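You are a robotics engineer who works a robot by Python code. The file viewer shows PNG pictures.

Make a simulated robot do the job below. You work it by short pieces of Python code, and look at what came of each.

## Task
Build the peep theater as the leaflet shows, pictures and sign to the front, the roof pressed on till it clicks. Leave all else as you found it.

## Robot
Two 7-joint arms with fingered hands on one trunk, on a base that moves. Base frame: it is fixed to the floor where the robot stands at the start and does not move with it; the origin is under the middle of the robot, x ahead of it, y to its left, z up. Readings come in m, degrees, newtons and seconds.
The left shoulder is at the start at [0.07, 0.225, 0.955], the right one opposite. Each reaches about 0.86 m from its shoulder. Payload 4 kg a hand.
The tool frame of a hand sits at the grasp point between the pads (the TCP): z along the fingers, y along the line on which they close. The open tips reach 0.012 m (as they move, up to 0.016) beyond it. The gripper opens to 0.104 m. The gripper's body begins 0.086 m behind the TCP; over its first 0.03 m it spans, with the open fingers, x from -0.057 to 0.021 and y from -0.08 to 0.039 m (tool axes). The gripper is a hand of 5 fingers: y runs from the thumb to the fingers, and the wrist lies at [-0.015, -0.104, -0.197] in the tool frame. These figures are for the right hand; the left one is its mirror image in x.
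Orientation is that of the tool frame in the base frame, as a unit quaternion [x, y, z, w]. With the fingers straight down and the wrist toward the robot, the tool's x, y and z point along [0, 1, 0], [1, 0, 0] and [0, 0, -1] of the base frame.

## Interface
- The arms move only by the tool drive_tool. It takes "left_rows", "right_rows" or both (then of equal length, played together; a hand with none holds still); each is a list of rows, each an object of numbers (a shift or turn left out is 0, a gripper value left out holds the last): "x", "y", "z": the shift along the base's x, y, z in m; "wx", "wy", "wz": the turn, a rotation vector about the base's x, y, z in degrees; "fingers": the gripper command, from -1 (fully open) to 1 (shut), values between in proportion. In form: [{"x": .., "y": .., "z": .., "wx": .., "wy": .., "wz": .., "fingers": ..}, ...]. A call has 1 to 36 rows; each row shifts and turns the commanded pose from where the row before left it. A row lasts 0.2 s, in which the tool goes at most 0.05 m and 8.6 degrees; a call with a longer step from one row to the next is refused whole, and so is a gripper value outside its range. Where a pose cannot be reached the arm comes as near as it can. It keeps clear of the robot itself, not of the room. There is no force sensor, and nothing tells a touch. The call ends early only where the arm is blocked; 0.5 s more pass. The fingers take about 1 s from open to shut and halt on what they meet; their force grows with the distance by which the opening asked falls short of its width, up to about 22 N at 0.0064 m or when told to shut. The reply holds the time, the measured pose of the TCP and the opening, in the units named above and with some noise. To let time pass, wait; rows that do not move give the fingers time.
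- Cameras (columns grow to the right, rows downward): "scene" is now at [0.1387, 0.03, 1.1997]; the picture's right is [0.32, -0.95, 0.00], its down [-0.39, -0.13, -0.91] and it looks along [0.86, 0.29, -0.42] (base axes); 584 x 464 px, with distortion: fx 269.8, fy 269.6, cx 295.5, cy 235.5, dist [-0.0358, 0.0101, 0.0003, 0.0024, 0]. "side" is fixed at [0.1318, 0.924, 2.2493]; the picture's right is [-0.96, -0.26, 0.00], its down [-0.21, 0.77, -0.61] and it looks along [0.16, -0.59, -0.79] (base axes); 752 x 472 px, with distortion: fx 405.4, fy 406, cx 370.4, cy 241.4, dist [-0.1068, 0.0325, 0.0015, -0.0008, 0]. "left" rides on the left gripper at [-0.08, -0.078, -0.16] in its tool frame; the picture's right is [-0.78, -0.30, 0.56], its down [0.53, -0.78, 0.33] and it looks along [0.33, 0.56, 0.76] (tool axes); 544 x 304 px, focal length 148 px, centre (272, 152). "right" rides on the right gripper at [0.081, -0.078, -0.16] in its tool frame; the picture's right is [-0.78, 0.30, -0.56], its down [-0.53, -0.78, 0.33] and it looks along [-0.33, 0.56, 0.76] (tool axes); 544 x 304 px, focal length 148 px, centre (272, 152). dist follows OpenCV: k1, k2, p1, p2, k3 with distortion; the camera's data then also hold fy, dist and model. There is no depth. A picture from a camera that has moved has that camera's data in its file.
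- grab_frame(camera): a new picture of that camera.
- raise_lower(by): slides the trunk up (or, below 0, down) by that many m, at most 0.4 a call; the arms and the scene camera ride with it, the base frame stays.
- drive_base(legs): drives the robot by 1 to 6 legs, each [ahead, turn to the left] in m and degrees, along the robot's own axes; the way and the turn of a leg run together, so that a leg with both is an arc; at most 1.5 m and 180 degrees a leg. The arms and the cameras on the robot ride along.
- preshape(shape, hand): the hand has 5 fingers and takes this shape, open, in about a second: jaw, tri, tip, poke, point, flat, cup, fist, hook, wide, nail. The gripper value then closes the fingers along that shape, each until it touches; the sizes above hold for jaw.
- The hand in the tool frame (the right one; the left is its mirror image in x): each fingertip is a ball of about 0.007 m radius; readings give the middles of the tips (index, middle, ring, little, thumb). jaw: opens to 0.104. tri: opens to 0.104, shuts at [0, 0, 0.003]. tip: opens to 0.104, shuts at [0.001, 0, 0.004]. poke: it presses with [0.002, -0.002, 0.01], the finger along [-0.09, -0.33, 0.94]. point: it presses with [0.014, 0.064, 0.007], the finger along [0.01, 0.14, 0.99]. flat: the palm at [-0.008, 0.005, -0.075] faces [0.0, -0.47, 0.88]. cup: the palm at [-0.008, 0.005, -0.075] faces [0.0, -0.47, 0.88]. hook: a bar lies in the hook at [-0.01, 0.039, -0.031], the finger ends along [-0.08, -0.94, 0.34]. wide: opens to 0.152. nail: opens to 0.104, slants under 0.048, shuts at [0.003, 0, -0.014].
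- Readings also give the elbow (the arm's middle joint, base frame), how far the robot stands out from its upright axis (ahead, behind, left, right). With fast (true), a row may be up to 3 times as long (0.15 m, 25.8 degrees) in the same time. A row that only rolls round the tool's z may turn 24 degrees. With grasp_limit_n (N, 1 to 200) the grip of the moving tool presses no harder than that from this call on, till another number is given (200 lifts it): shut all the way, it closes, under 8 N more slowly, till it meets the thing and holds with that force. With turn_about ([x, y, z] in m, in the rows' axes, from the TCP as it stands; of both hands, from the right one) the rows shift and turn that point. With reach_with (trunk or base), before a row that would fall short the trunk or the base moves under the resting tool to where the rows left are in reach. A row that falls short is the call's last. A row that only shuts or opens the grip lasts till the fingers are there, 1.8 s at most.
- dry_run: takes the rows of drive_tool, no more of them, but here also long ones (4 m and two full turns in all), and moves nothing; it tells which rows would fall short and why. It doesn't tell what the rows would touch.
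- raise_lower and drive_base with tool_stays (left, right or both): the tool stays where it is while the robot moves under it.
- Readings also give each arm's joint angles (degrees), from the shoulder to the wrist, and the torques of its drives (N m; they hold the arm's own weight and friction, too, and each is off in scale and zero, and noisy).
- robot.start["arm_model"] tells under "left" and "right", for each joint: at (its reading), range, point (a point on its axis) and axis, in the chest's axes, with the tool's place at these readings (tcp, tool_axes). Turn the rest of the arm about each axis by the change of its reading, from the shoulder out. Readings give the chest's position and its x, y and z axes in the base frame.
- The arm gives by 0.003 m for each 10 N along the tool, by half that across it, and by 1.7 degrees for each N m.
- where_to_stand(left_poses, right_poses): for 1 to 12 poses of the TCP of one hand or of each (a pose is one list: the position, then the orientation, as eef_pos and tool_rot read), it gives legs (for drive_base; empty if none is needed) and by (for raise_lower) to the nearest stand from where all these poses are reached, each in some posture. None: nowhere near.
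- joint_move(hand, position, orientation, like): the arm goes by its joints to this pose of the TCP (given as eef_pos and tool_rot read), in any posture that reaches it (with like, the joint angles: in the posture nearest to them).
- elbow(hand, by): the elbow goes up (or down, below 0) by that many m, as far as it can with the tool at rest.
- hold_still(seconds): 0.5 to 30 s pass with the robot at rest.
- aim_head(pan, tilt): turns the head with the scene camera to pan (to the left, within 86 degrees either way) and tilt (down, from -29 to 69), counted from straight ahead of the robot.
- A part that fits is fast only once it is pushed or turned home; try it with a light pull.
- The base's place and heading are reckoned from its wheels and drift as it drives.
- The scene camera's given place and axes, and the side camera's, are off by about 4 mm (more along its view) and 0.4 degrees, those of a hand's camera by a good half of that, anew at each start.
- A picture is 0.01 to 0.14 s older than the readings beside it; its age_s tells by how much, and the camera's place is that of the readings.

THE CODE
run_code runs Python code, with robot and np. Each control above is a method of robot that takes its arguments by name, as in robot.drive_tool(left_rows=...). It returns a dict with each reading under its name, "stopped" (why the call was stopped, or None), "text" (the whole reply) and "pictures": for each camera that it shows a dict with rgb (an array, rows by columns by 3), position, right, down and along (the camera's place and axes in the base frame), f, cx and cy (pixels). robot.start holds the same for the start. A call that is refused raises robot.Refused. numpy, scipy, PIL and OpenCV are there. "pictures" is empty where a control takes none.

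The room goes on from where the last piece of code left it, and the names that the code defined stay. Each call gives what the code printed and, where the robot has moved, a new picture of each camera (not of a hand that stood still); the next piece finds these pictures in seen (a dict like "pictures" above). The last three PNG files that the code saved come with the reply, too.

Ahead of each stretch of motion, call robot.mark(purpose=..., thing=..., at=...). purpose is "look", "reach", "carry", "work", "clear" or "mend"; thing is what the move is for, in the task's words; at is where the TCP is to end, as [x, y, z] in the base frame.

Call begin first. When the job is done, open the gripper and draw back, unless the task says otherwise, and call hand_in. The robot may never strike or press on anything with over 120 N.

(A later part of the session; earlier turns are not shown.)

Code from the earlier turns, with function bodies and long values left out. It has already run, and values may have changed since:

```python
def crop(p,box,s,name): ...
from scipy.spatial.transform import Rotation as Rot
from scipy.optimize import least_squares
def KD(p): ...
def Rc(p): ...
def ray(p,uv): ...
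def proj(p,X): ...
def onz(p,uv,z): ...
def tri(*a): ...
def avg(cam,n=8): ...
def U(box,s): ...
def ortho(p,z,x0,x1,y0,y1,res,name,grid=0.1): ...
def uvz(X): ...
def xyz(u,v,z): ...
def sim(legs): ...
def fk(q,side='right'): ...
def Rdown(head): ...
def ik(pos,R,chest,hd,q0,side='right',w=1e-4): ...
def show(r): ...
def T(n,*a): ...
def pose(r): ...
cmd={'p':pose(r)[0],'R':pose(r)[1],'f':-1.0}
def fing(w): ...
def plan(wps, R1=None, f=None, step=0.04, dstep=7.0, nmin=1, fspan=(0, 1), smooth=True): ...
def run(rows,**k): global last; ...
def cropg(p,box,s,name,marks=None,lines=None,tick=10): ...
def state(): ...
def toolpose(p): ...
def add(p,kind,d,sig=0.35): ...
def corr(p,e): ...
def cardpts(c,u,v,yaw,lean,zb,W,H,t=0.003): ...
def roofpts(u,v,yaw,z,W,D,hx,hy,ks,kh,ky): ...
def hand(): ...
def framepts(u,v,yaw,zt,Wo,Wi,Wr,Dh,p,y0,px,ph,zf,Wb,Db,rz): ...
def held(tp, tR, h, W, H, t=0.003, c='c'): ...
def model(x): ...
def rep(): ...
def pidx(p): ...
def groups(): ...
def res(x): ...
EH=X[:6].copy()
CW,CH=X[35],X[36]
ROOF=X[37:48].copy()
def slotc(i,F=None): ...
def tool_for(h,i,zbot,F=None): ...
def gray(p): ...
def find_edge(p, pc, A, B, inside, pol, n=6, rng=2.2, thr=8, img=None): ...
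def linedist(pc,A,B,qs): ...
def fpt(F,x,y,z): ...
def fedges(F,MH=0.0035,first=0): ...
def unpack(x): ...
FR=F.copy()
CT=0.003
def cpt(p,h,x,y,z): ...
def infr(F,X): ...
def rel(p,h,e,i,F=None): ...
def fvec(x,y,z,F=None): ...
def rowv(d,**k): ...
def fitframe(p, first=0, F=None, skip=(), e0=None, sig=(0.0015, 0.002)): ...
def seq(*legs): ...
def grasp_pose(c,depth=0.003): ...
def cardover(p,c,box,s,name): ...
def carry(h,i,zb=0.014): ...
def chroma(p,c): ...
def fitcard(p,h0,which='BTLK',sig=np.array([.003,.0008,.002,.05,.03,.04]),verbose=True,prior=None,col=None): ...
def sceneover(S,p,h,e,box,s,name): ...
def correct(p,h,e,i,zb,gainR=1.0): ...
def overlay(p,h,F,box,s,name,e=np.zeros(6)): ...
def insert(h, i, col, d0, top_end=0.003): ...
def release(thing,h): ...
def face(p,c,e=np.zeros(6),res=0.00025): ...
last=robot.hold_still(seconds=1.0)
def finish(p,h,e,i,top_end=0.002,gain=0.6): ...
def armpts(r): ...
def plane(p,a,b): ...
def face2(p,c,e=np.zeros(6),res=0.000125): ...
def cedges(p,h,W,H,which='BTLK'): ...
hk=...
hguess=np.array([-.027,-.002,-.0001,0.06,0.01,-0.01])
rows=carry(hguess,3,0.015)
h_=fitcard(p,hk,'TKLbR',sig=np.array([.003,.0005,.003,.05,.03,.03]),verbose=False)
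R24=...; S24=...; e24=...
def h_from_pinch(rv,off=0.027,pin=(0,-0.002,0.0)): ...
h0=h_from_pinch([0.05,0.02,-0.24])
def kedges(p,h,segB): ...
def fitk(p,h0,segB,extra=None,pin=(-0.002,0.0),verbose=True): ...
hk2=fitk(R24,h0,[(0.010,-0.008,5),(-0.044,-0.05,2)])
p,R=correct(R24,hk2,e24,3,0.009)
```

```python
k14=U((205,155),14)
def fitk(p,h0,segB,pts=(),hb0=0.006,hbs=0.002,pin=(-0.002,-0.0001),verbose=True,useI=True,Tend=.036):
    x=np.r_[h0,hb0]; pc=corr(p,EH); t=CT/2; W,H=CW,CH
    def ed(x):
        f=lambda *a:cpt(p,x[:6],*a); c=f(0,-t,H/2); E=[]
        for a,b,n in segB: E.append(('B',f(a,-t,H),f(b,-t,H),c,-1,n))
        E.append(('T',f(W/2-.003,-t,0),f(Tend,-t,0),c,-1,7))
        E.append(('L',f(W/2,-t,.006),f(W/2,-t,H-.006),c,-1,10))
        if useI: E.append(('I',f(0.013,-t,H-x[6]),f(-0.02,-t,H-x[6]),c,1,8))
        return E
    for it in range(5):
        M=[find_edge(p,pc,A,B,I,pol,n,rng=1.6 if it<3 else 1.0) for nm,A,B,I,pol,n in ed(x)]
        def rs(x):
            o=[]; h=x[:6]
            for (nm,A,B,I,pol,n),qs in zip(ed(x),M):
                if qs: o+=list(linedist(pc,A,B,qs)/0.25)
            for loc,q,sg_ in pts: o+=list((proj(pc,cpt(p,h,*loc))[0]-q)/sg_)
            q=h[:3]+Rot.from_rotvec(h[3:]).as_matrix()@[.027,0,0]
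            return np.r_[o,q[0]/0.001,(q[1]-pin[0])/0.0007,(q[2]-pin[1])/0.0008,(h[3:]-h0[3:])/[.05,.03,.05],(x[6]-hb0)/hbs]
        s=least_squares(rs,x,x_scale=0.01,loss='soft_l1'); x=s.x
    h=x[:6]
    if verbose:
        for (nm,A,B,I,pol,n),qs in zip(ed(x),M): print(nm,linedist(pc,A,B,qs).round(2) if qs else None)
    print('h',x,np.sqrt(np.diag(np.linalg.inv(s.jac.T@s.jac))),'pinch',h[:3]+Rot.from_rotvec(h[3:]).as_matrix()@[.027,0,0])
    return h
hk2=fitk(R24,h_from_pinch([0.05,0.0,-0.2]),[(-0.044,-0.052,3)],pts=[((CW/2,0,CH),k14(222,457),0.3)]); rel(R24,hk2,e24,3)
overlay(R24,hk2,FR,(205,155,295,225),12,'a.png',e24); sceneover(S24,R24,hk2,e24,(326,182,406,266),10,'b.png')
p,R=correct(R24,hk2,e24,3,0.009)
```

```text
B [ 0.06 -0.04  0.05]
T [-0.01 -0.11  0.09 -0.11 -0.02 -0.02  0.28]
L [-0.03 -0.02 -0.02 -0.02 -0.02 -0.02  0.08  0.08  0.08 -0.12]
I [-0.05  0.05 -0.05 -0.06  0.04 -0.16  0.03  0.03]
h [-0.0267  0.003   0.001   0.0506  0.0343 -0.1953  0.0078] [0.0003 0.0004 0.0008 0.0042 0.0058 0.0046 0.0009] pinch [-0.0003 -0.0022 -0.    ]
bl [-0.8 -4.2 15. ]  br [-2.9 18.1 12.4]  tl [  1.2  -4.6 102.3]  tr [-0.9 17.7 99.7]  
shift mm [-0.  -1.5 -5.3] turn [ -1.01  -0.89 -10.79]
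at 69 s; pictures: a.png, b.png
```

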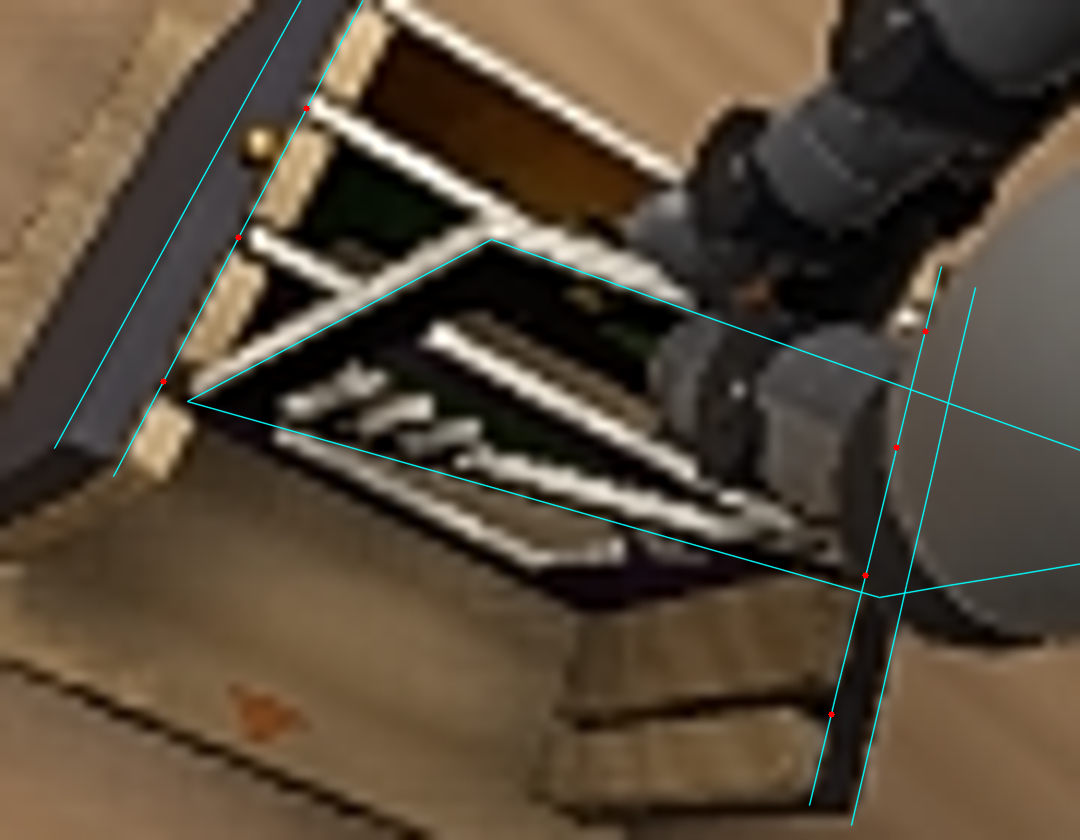

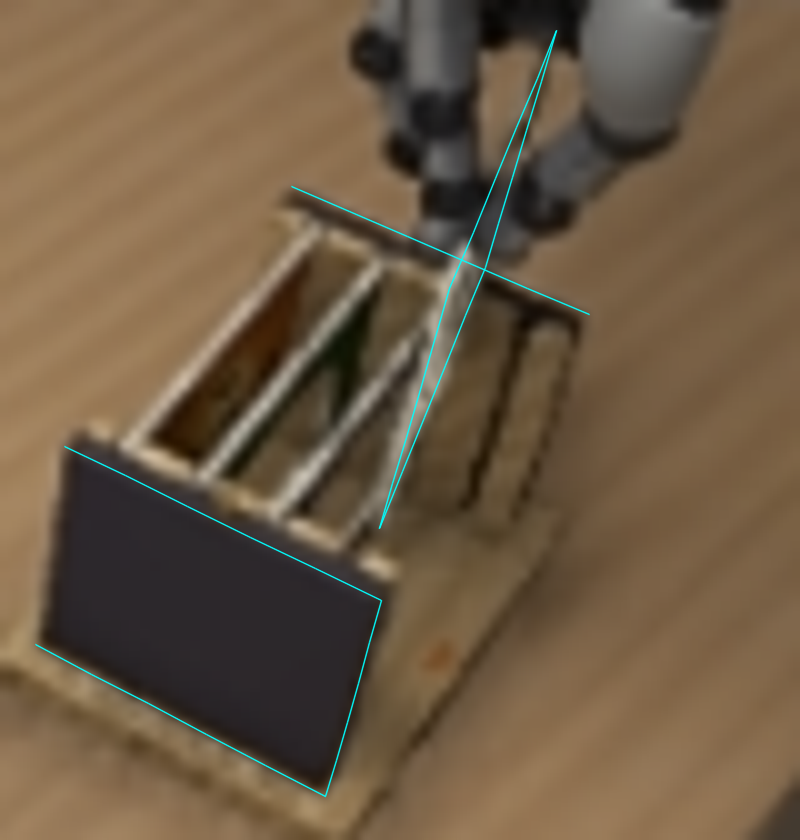

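```python
p,R=correct(R24,hk2,e24,3,0.006)
r=run(plan([p],R,nmin=4,dstep=4))
print('wrist',uvz(armpts(last)[5]))
R25=hand(); S25=avg('scene',8); e25=fitframe(R25,3)
hk3=fitk(R25,hk2,[(-0.036,-0.052,5)],hb0=0.0078,hbs=0.0007); d25=rel(R25,hk3,e25,3)
overlay(R25,hk3,FR,(195,135,305,230),12,'a.png',e25); cropg(R25,(195,135,305,230),12,'c.png'); sceneover(S25,R25,hk3,e25,(326,182,406,266),11,'b.png')
```

```text
shift mm [-0.  -1.5 -8.3] turn [ -1.01  -0.89 -10.79]
stopped None t 70.4
R pos [1.0462, -0.0448, 0.9805] uvz [0.852  0.6088 0.9805] rot [0.354, 0.935, 0.022, 0.024] w 0.0
q [75.0, 120.0, -93.5, 113.5, 93.4, -31.6, -7.1] elbow uvz [0.7932 0.2056 1.2711] chest [0.394, 0.0575, 1.2312] base [0.3929, 0.0562, 50.6]
cmd uvz [0.8547 0.6091 0.9817] err mm [-2.7 -0.3 -1.2] deg [ 0.26  0.02 -0.02]
tips [[0.0089, 0.0024, 0.0044], [-0.0097, 0.0069, 0.0035], [-0.0248, -0.004, -0.0649], [-0.0369, -0.0063, -0.071], [0.0002, -0.0079, 0.0034]]
wrist [0.8553 0.4926 1.1721]
tool uvz [0.8519 0.6096 0.9804] cmd err [-2.8  0.5 -1.3] [0.26 0.05 0.01]
frame fit e [ 0.52  0.21 -0.55  0.21 -0.35  1.71] n 31 of 32 rms px 0.14
B [ 0.03 -0.07 -0.06]
T [-0.   -0.1  -0.1  -0.09  0.01  0.11  0.21]
L [ 0.03  0.02 -0.08 -0.08  0.02  0.02  0.02  0.11  0.01 -0.09]
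I [ 0.01  0.02  0.02  0.02  0.03  0.03  0.03 -0.07]
h [-0.0266  0.0034  0.0011  0.0556  0.0393 -0.2029  0.0077] [0.0004 0.0005 0.0008 0.0072 0.0092 0.0097 0.0006] pinch [-0.0002 -0.0021 -0.0001]
bl [-0.8 -0.7  7. ]  br [-0.8  0.1  6.5]  tl [-0.5 -0.6 94.3]  tr [-0.5  0.2 93.9]
at 70 s; pictures: scene, right, side, a.png, c.png, b.png
```

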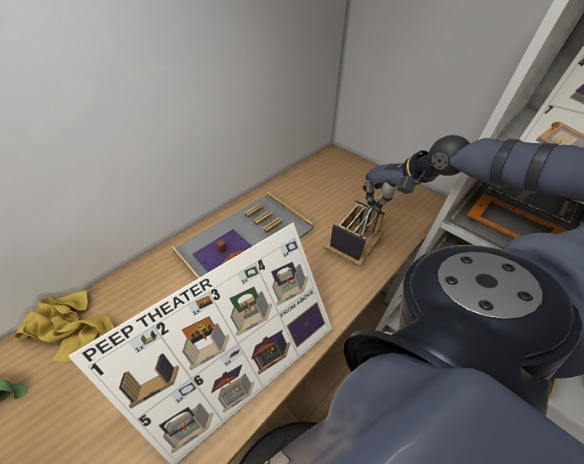

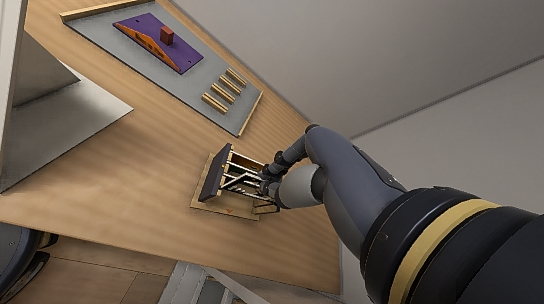

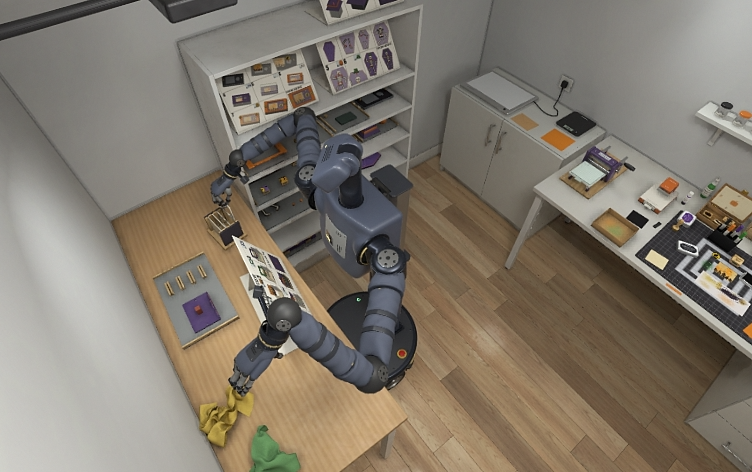

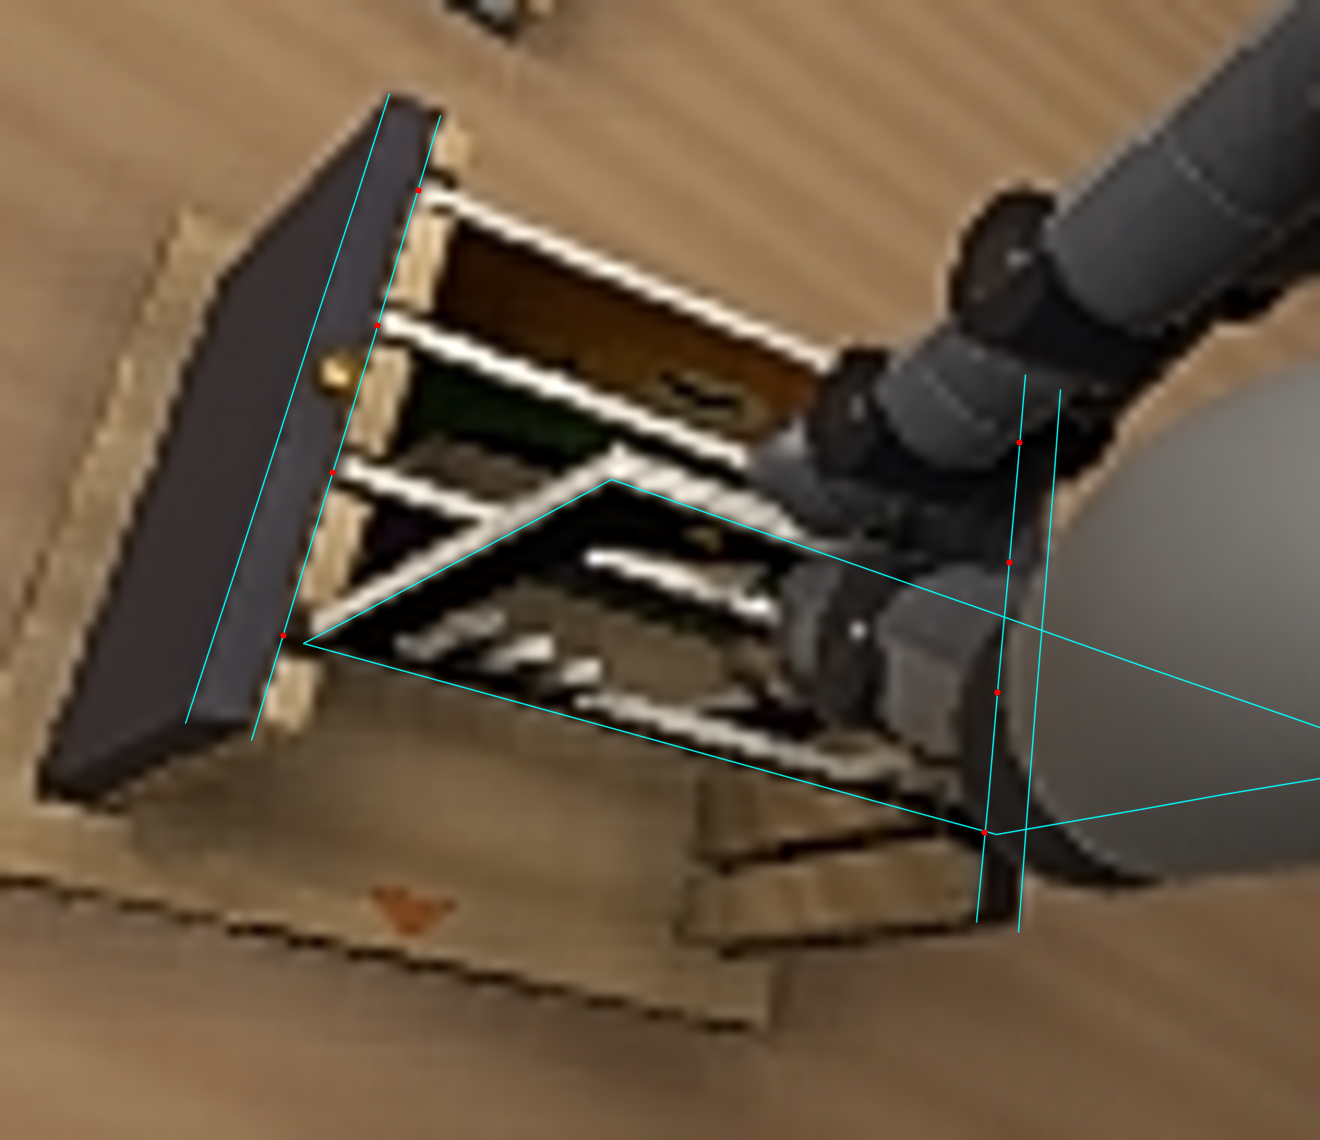

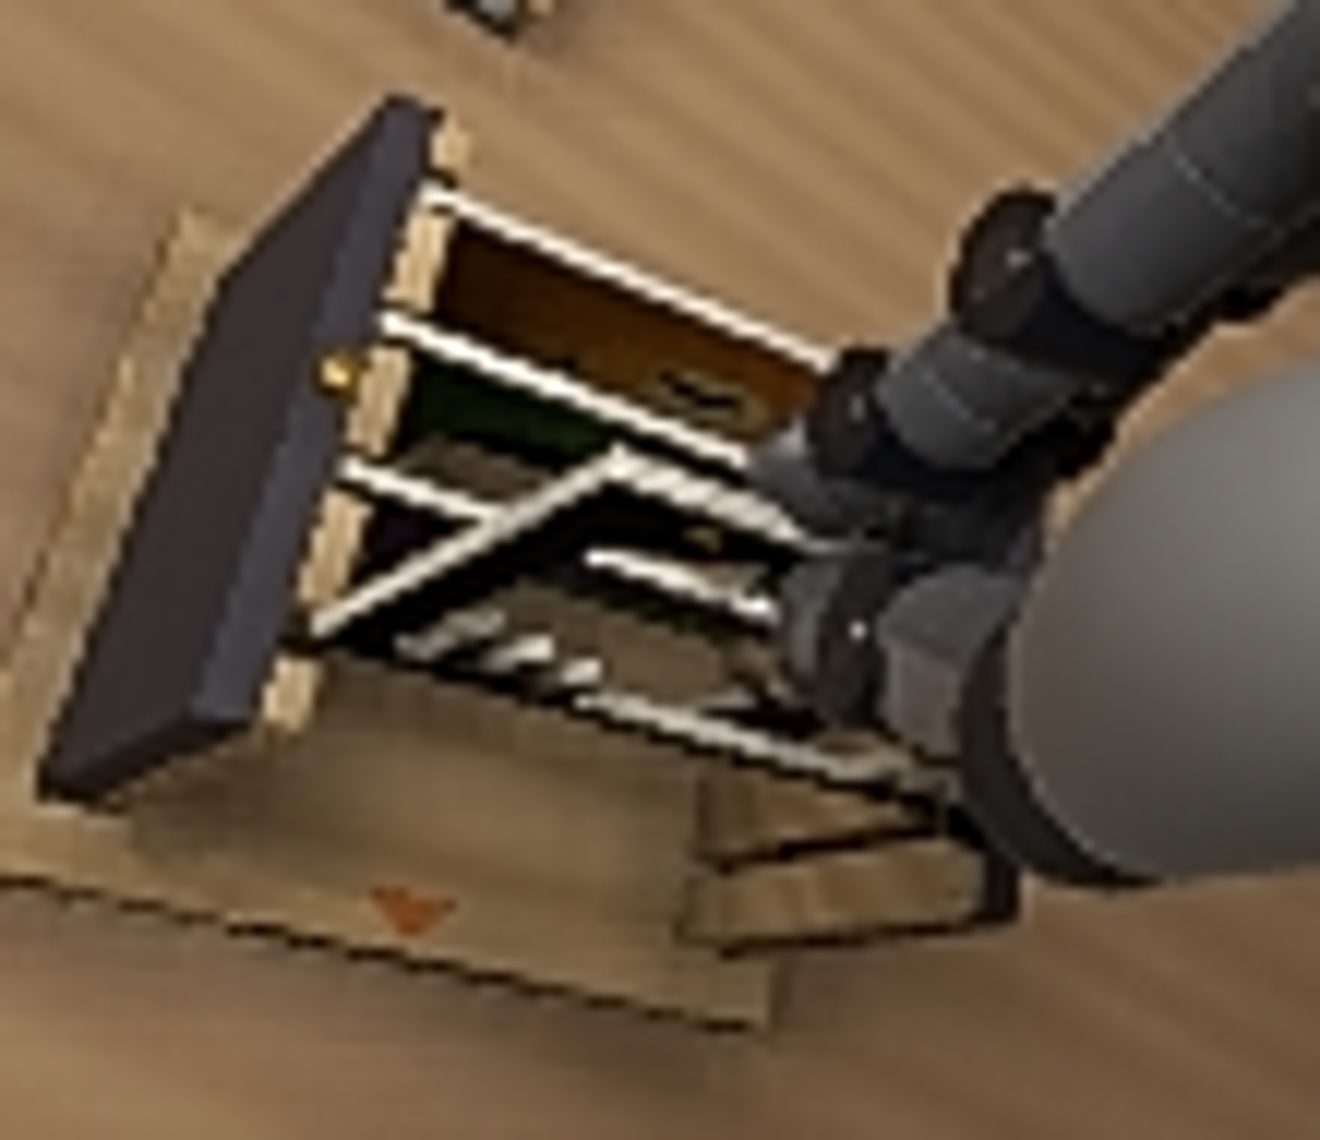

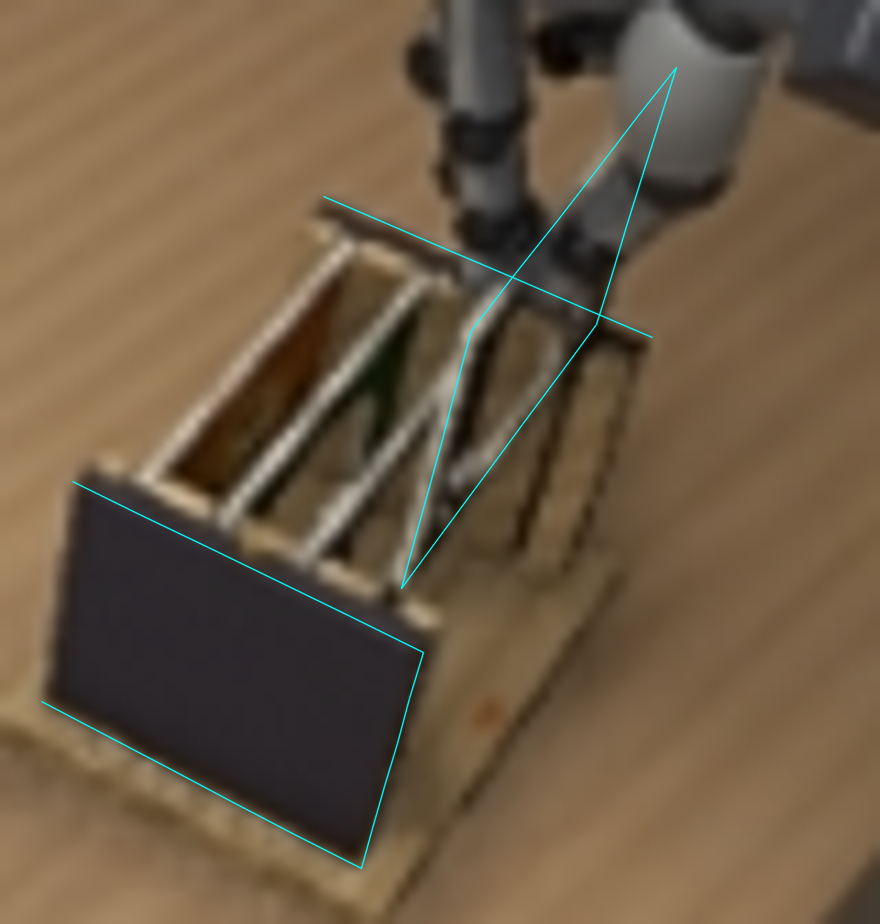

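```python
k12=U((195,135),12)
hk3=fitk(R25,hk3,[(0.05,-0.04,14)],pts=[((CW/2,0,CH),k12(308,633),0.3)],hb0=0.0078,hbs=0.0007); d25=rel(R25,hk3,e25,3)
if np.abs(d25[:2,:2]).max()<0.002:
    b=d25[:2].mean(0)
    run([rowv(fvec(-b[0]*.8,-b[1]*.8,-.002)),rowv([0,0,-.003]),rowv([0,0,-.004]),rowv([0,0,-.005]),rowv([0,0,-.005])])
    R26=hand(); e26=fitframe(R26,3); hk4=fitk(R26,hk3,[(0.045,-0.035,12)],hb0=0.0078,hbs=0.0007); d26=rel(R26,hk4,e26,3)
    overlay(R26,hk4,FR,(195,135,305,230),11,'a.png',e26); cropg(avg('scene',6),(326,182,406,266),10,'b.png')
```

```text
B [-0.09  0.01 -0.19 -0.19 -0.19  0.11  0.21  0.21  0.31  0.11  0.11  0.11 -0.09 -0.39]
T [ 0.07 -0.04 -0.14 -0.04 -0.04  0.06  0.16]
L [ 0.03  0.03 -0.08 -0.09  0.01  0.   -0.    0.09  0.09 -0.11]
I [-0.   -0.   -0.   -0.   -0.   -0.   -0.11 -0.11]
h [-0.0268  0.003   0.0011  0.0539  0.0379 -0.1956  0.0081] [0.0003 0.0004 0.0008 0.0028 0.0057 0.0043 0.0006] pinch [-0.0003 -0.0022 -0.    ]
bl [-0.6 -0.5  6.9]  br [-0.6 -0.6  6.6]  tl [-0.4 -0.5 94.2]  tr [-0.4 -0.6 94. ]  
stopped None t 71.6
R pos [1.0471, -0.0436, 0.9625] uvz [0.852  0.6103 0.9625] rot [0.354, 0.935, 0.022, 0.024] w 0.0
q [74.3, 118.8, -96.4, 112.7, 92.2, -28.3, -6.7] elbow uvz [0.7941 0.2077 1.2665] chest [0.3944, 0.0575, 1.2312] base [0.3929, 0.0562, 50.6]
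cmd uvz [0.8551 0.6096 0.9627] err mm [-3.1  0.7 -0.2] deg [ 0.26  0.02 -0.02]
tips [[0.0089, 0.0024, 0.0044], [-0.0097, 0.0069, 0.0035], [-0.0248, -0.004, -0.0649], [-0.0369, -0.0063, -0.071], [0.0002, -0.0079, 0.0034]]
tool uvz [0.8519 0.6121 0.9628] cmd err [-3.1  2.5  0.1] [0.24 0.03 0.12]
frame fit e [ 0.28  1.62 -1.24  0.89  0.6   0.71] n 31 of 32 rms px 0.18
B [ 0.17 -0.03 -0.23 -0.23 -0.02  0.18  0.08  0.18  0.09  0.09  0.09 -0.21]
T [ 0.19 -0.01 -0.11 -0.21 -0.01 -0.01  0.2 ]
L [ 0.09 -0.   -0.    0.   -0.1  -0.09 -0.09 -0.09  0.01  0.71]
I [-0.01 -0.01 -0.01 -0.   -0.   -0.1  -0.1   0.  ]
h [-0.0268  0.003   0.0012  0.0555  0.0433 -0.1937  0.0081] [0.0003 0.0004 0.0008 0.0036 0.0081 0.0062 0.0006] pinch [-0.0003 -0.0022 -0.0001]
bl [ -0.8   0.1 -10.8]  br [ -0.8  -0.1 -11.8]  tl [-0.1  0.2 76.6]  tr [-0.1  0.  75.6]
at 72 s; pictures: scene, right, side, a.png, b.png
```

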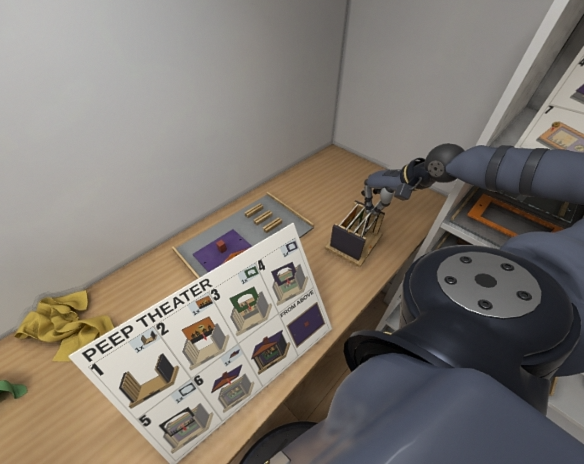

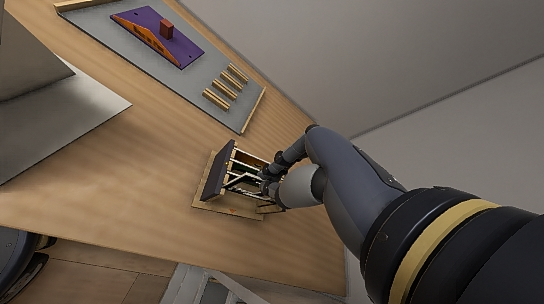

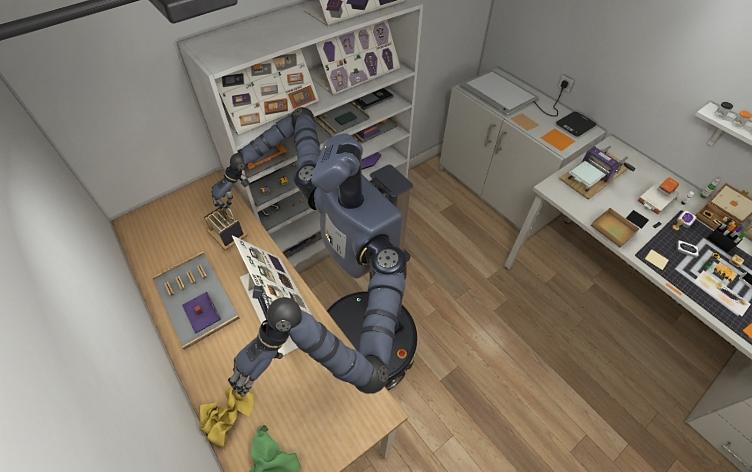

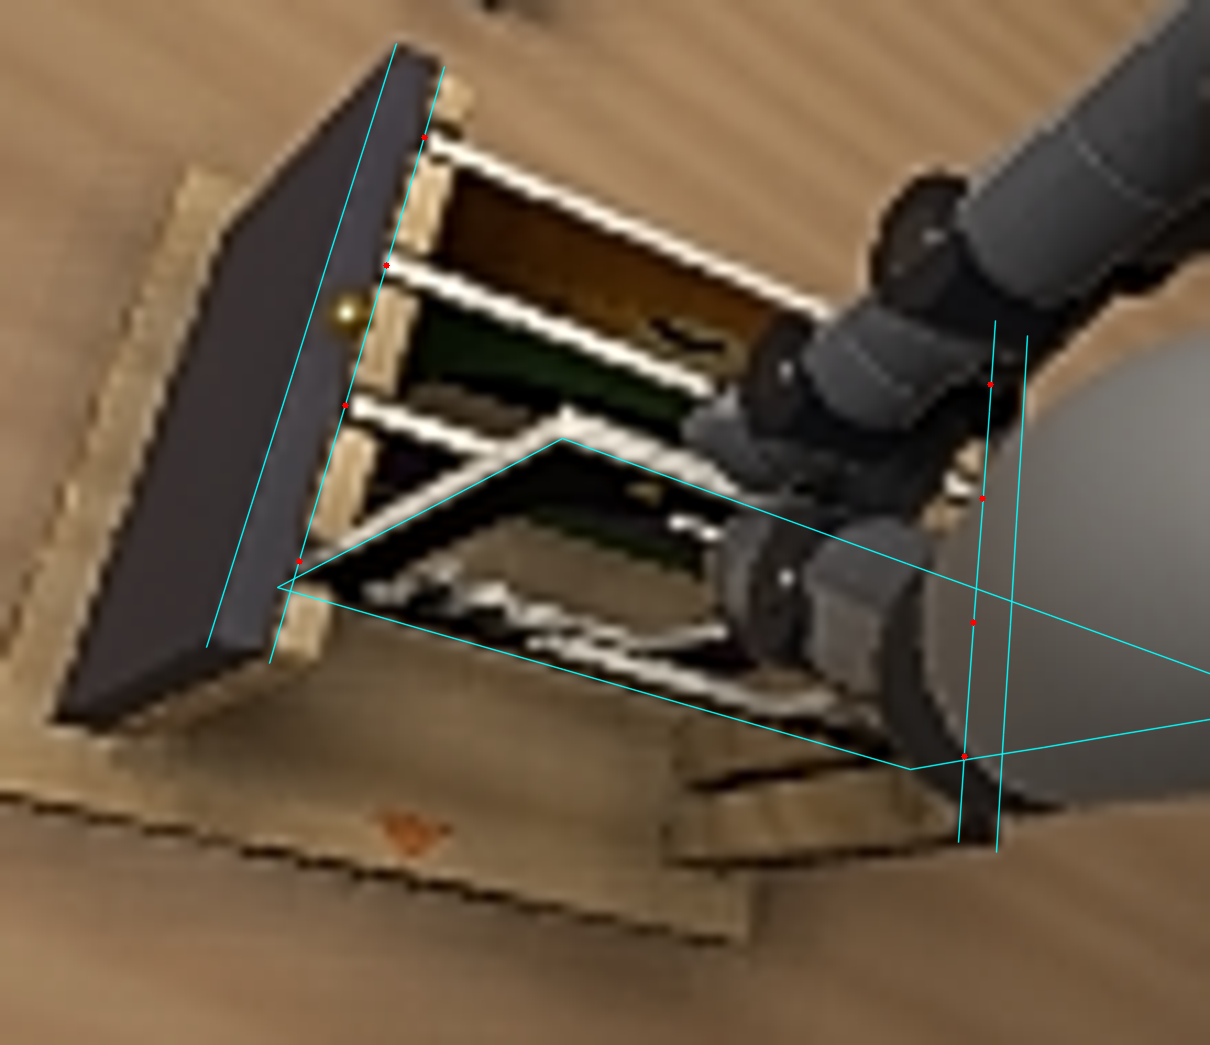

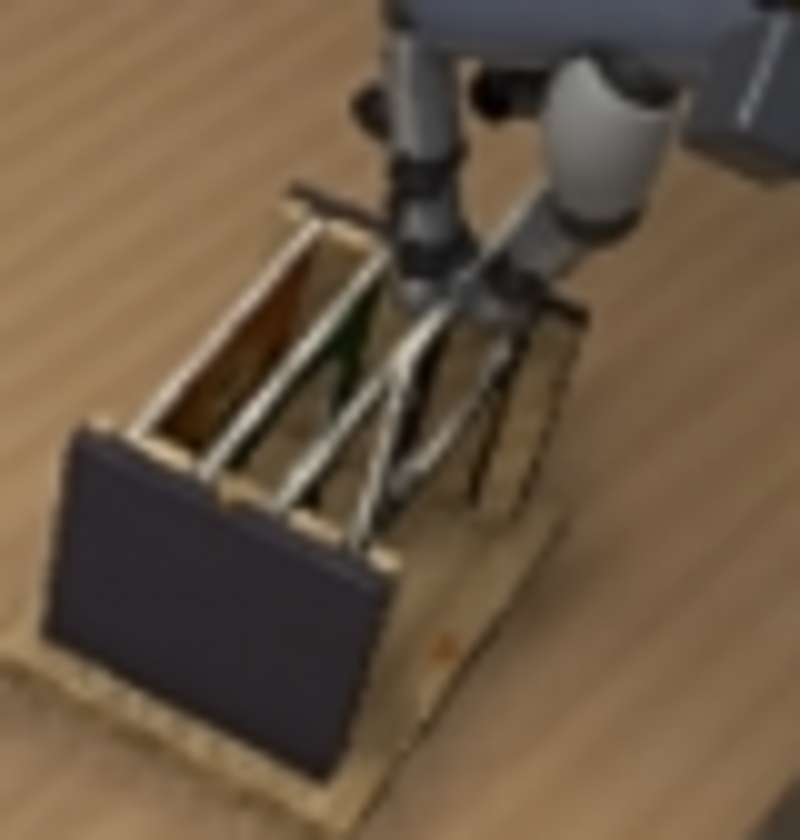

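```python
rows=plan([cmd['p']+fvec(0.0002,0,0.002-0.076)],step=0.013); print(robot.dry_run(right_rows=rows)['text'][:60])
r=run(rows); print('wrist',uvz(armpts(last)[5]))
R27=hand(); e27=fitframe(R27,3,skip=('Ri4','Ro','RF')); 
hk5=fitcard(R27,hk4,'TK',sig=np.array([.001,.0005,.001,.01,.003,.01]),verbose=False); rel(R27,hk5,e27,3); print(hk5-hk4)
overlay(R27,hk5,FR,(160,90,340,260),7,'a.png',e27); cropg(avg('scene',6),(326,182,406,266),10,'b.png')
```

```text
every row is in reach
right fingertips at the last pose, as 
stopped None t 74.3
R pos [1.0453, -0.0459, 0.8875] uvz [0.852  0.6074 0.8875] rot [0.354, 0.935, 0.022, 0.024] w 0.0
q [71.3, 112.2, -107.6, 107.9, 85.6, -14.3, -2.3] elbow uvz [0.8122 0.2421 1.2603] chest [0.3943, 0.0578, 1.2312] base [0.3929, 0.0562, 50.6]
cmd uvz [0.8553 0.6096 0.8887] err mm [-3.3 -2.2 -1.2] deg [ 0.26  0.02 -0.02]
tips [[0.0089, 0.0024, 0.0044], [-0.0097, 0.0069, 0.0035], [-0.0248, -0.004, -0.0649], [-0.0369, -0.0063, -0.071], [0.0002, -0.0079, 0.0034]]
wrist [0.8554 0.4923 1.0791]
tool uvz [0.852  0.6083 0.887 ] cmd err [-3.3 -1.3 -1.7] [0.18 0.18 0.09]
frame fit e [ 0.35 -1.05  2.29 -0.23  1.12  0.37] n 18 of 19 rms px 0.33
bl [ -1.1   0.9 -87.8]  br [ -1.1   0.2 -89.2]  tl [-0.1  1.1 -0.5]  tr [-0.1  0.4 -1.8]  
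[ 0.0001  0.0001 -0.0002 -0.0001  0.0002  0.0042]
at 74 s; pictures: scene, right, side, a.png, b.png
```

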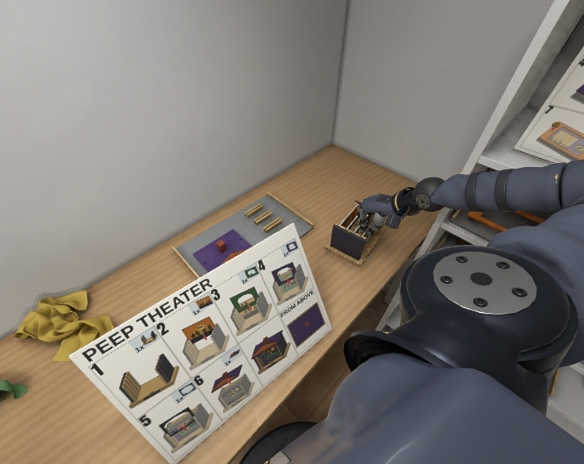

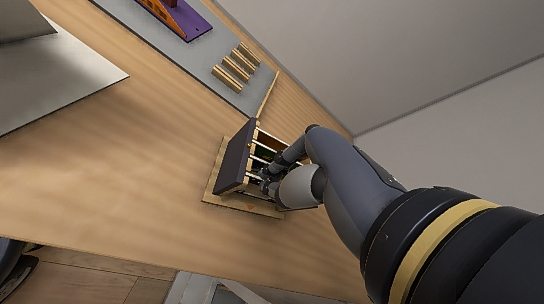

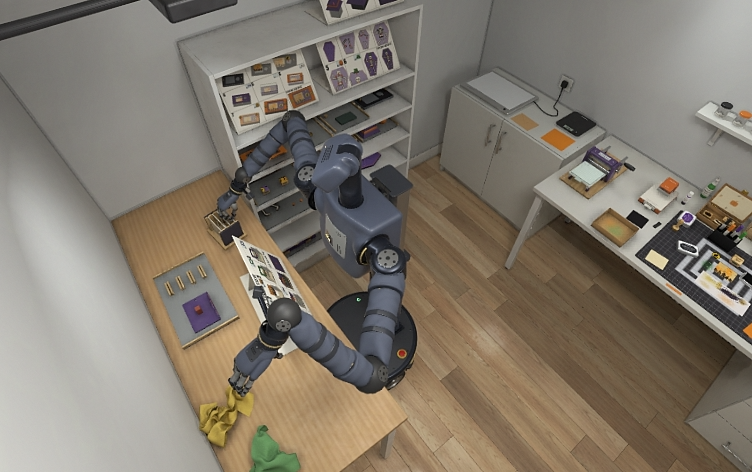

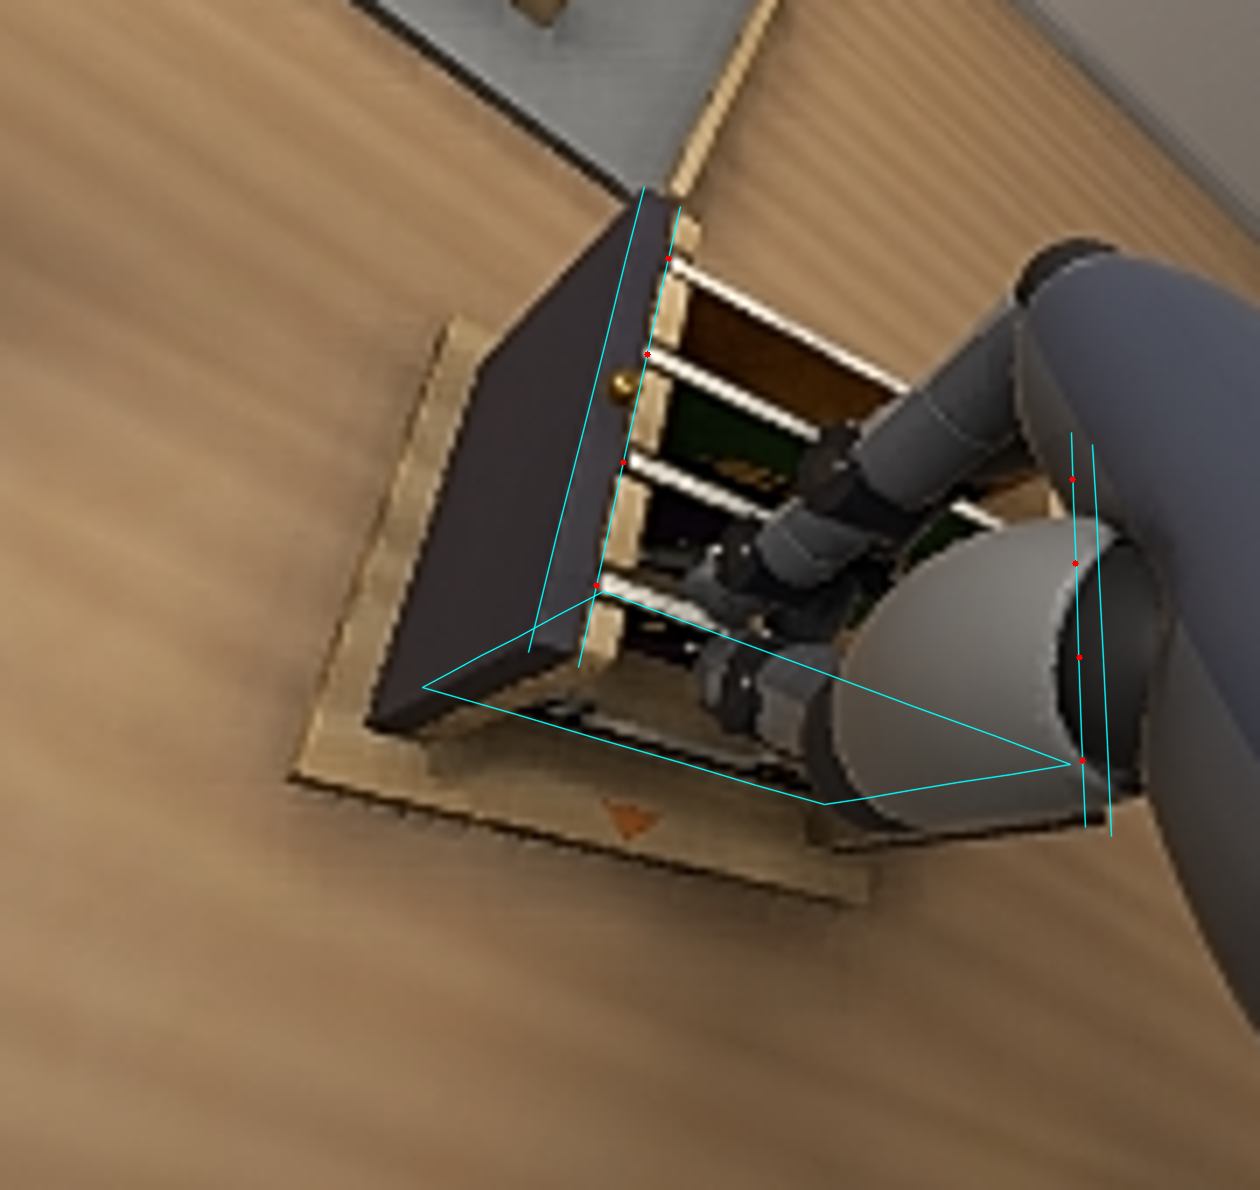

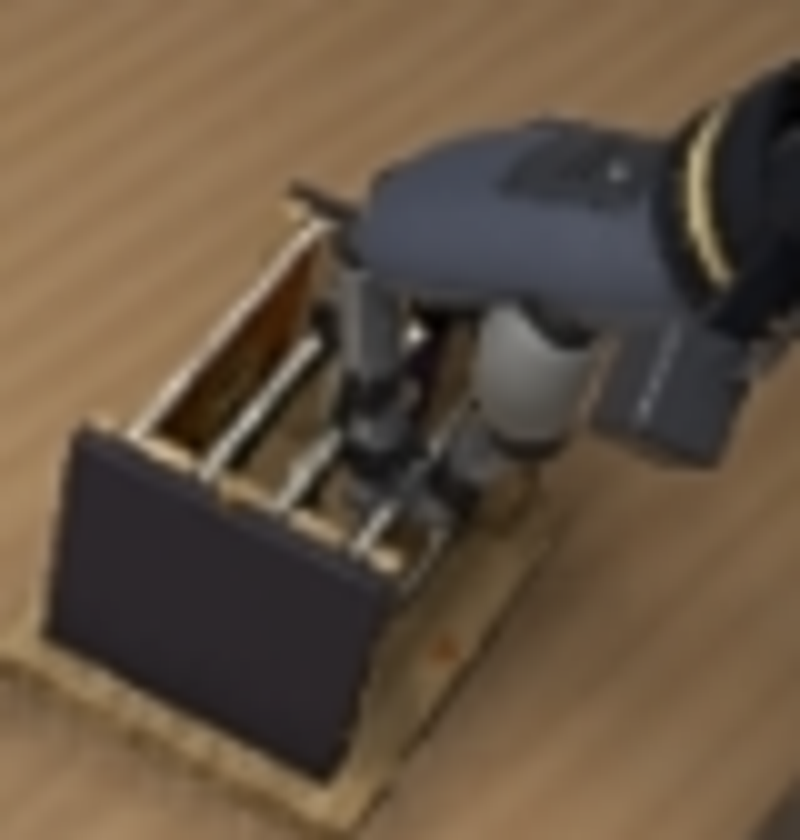

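```python
release('black picture card',[0,-0.0014,0])
Rc3=hand(); e=fitframe(Rc3,3,skip=('Ri4','Ro','RF')); overlay(Rc3,None,FR,(160,100,340,260),7,'b.png',e)
ru,rv_,ryaw,rz_=ROOF[:4]; knob=np.array([ru-np.sin(ryaw)*ROOF[10],rv_+np.cos(ryaw)*ROOF[10]]); print(knob,ROOF)
Rg=Rdown(52+np.degrees(ryaw))
robot.mark(purpose='reach',thing='roof',at=xyz(*knob,0.818).tolist())
rows=plan([cmd['p']+xyz(-.01,.03,0.03),xyz(0.75,0.85,0.965),xyz(knob[0]+.002,knob[1]+.001,0.93)],Rg,f=fing(0.036),step=0.047)
print(robot.dry_run(right_rows=rows)['text'][:60])
r=run(rows)
LE=np.linspace(xyz(0.196,0.709,1.047),xyz(0.608,0.666,1.047),60)
def clearance(r):
    ap=armpts(r); seg=np.vstack([np.linspace(ap[1],ap[3],20),np.linspace(ap[3],ap[5],30),np.linspace(ap[5],ap[6],5)])
    return np.linalg.norm(seg[:,None]-LE[None],axis=2).min()
print('arm axis to leaflet top',clearance(last))
R28=hand(); S28=avg('scene',6)
def roofover(p,box,s,name,ro=None,e=np.zeros(6)):
    pts=roofpts(*(ROOF if ro is None else ro)); L=[('rBL','rBR'),('rBR','rFR'),('rFR','rFL'),('rFL','rBL'),('kn1','kn2'),('kn2','kn3'),('kn3','kn4'),('kn4','kn1')]
    cropg(corr(p,EH+e),box,s,name,lines=[(pts[a],pts[b]) for a,b in L],marks=[pts['hL'],pts['hR']])
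roofover(R28,(160,110,330,260),8,'a.png'); cropg(S28,(316,192,396,272),12,'c.png')
```

```text
stopped None t 76.7
R pos [1.0454, -0.0472, 0.9119] uvz [0.8528 0.6064 0.9119] rot [0.354, 0.935, 0.022, 0.024] w 0.0062
q [73.6, 114.9, -105.1, 109.7, 88.0, -19.2, -4.8] elbow uvz [0.8083 0.2285 1.2656] chest [0.3945, 0.0582, 1.2342] base [0.3929, 0.0562, 50.6]
cmd uvz [0.8554 0.6082 0.9132] err mm [-2.6 -1.8 -1.3] deg [ 0.26  0.02 -0.02]
tips [[0.0091, 0.0116, 0.0037], [-0.0084, 0.0112, 0.0039], [-0.025, -0.0075, -0.0553], [-0.0369, -0.0082, -0.0619], [0.0003, -0.0115, 0.0027]]
tool uvz [0.8537 0.6075 0.9134] cmd err [-1.7 -0.7  0.2] [ 0.21  0.07 -0.02]
frame fit e [-0.94 -1.54  2.    0.42  0.56 -1.15] n 18 of 19 rms px 0.34
[0.5567 0.9156] [ 0.5566  0.9115 -0.0335  0.7959  0.1516  0.111   0.065   0.0001  0.0097  0.0329  0.0041]
every row is in reach
right fingertips at the last pose, as 
stopped None t 79.8
R pos [1.001, 0.3795, 0.9296] uvz [0.5552 0.9153 0.9296] rot [0.342, 0.94, 0.0, -0.001] w 0.0334
q [77.6, 51.0, -90.9, 91.9, 51.8, -54.6, 54.6] elbow uvz [0.7488 0.5687 1.1841] chest [0.394, 0.0585, 1.2338] base [0.3929, 0.0562, 50.6]
cmd uvz [0.5587 0.9166 0.93  ] err mm [-3.6 -1.3 -0.4] deg [ 0.04  0.11 -0.06]
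tips [[0.0095, 0.0248, 0.0043], [-0.0095, 0.0244, 0.0041], [-0.025, -0.0075, -0.0553], [-0.0369, -0.0082, -0.0619], [0.0003, -0.0261, 0.0025]]
arm axis to leaflet top 0.11862705868665856
tool uvz [0.5542 0.9163 0.9295] cmd err [-4.5 -0.3 -0.5] [ 0.08  0.03 -0.03]
at 80 s; pictures: scene, right, side, b.png, a.png, c.png
```

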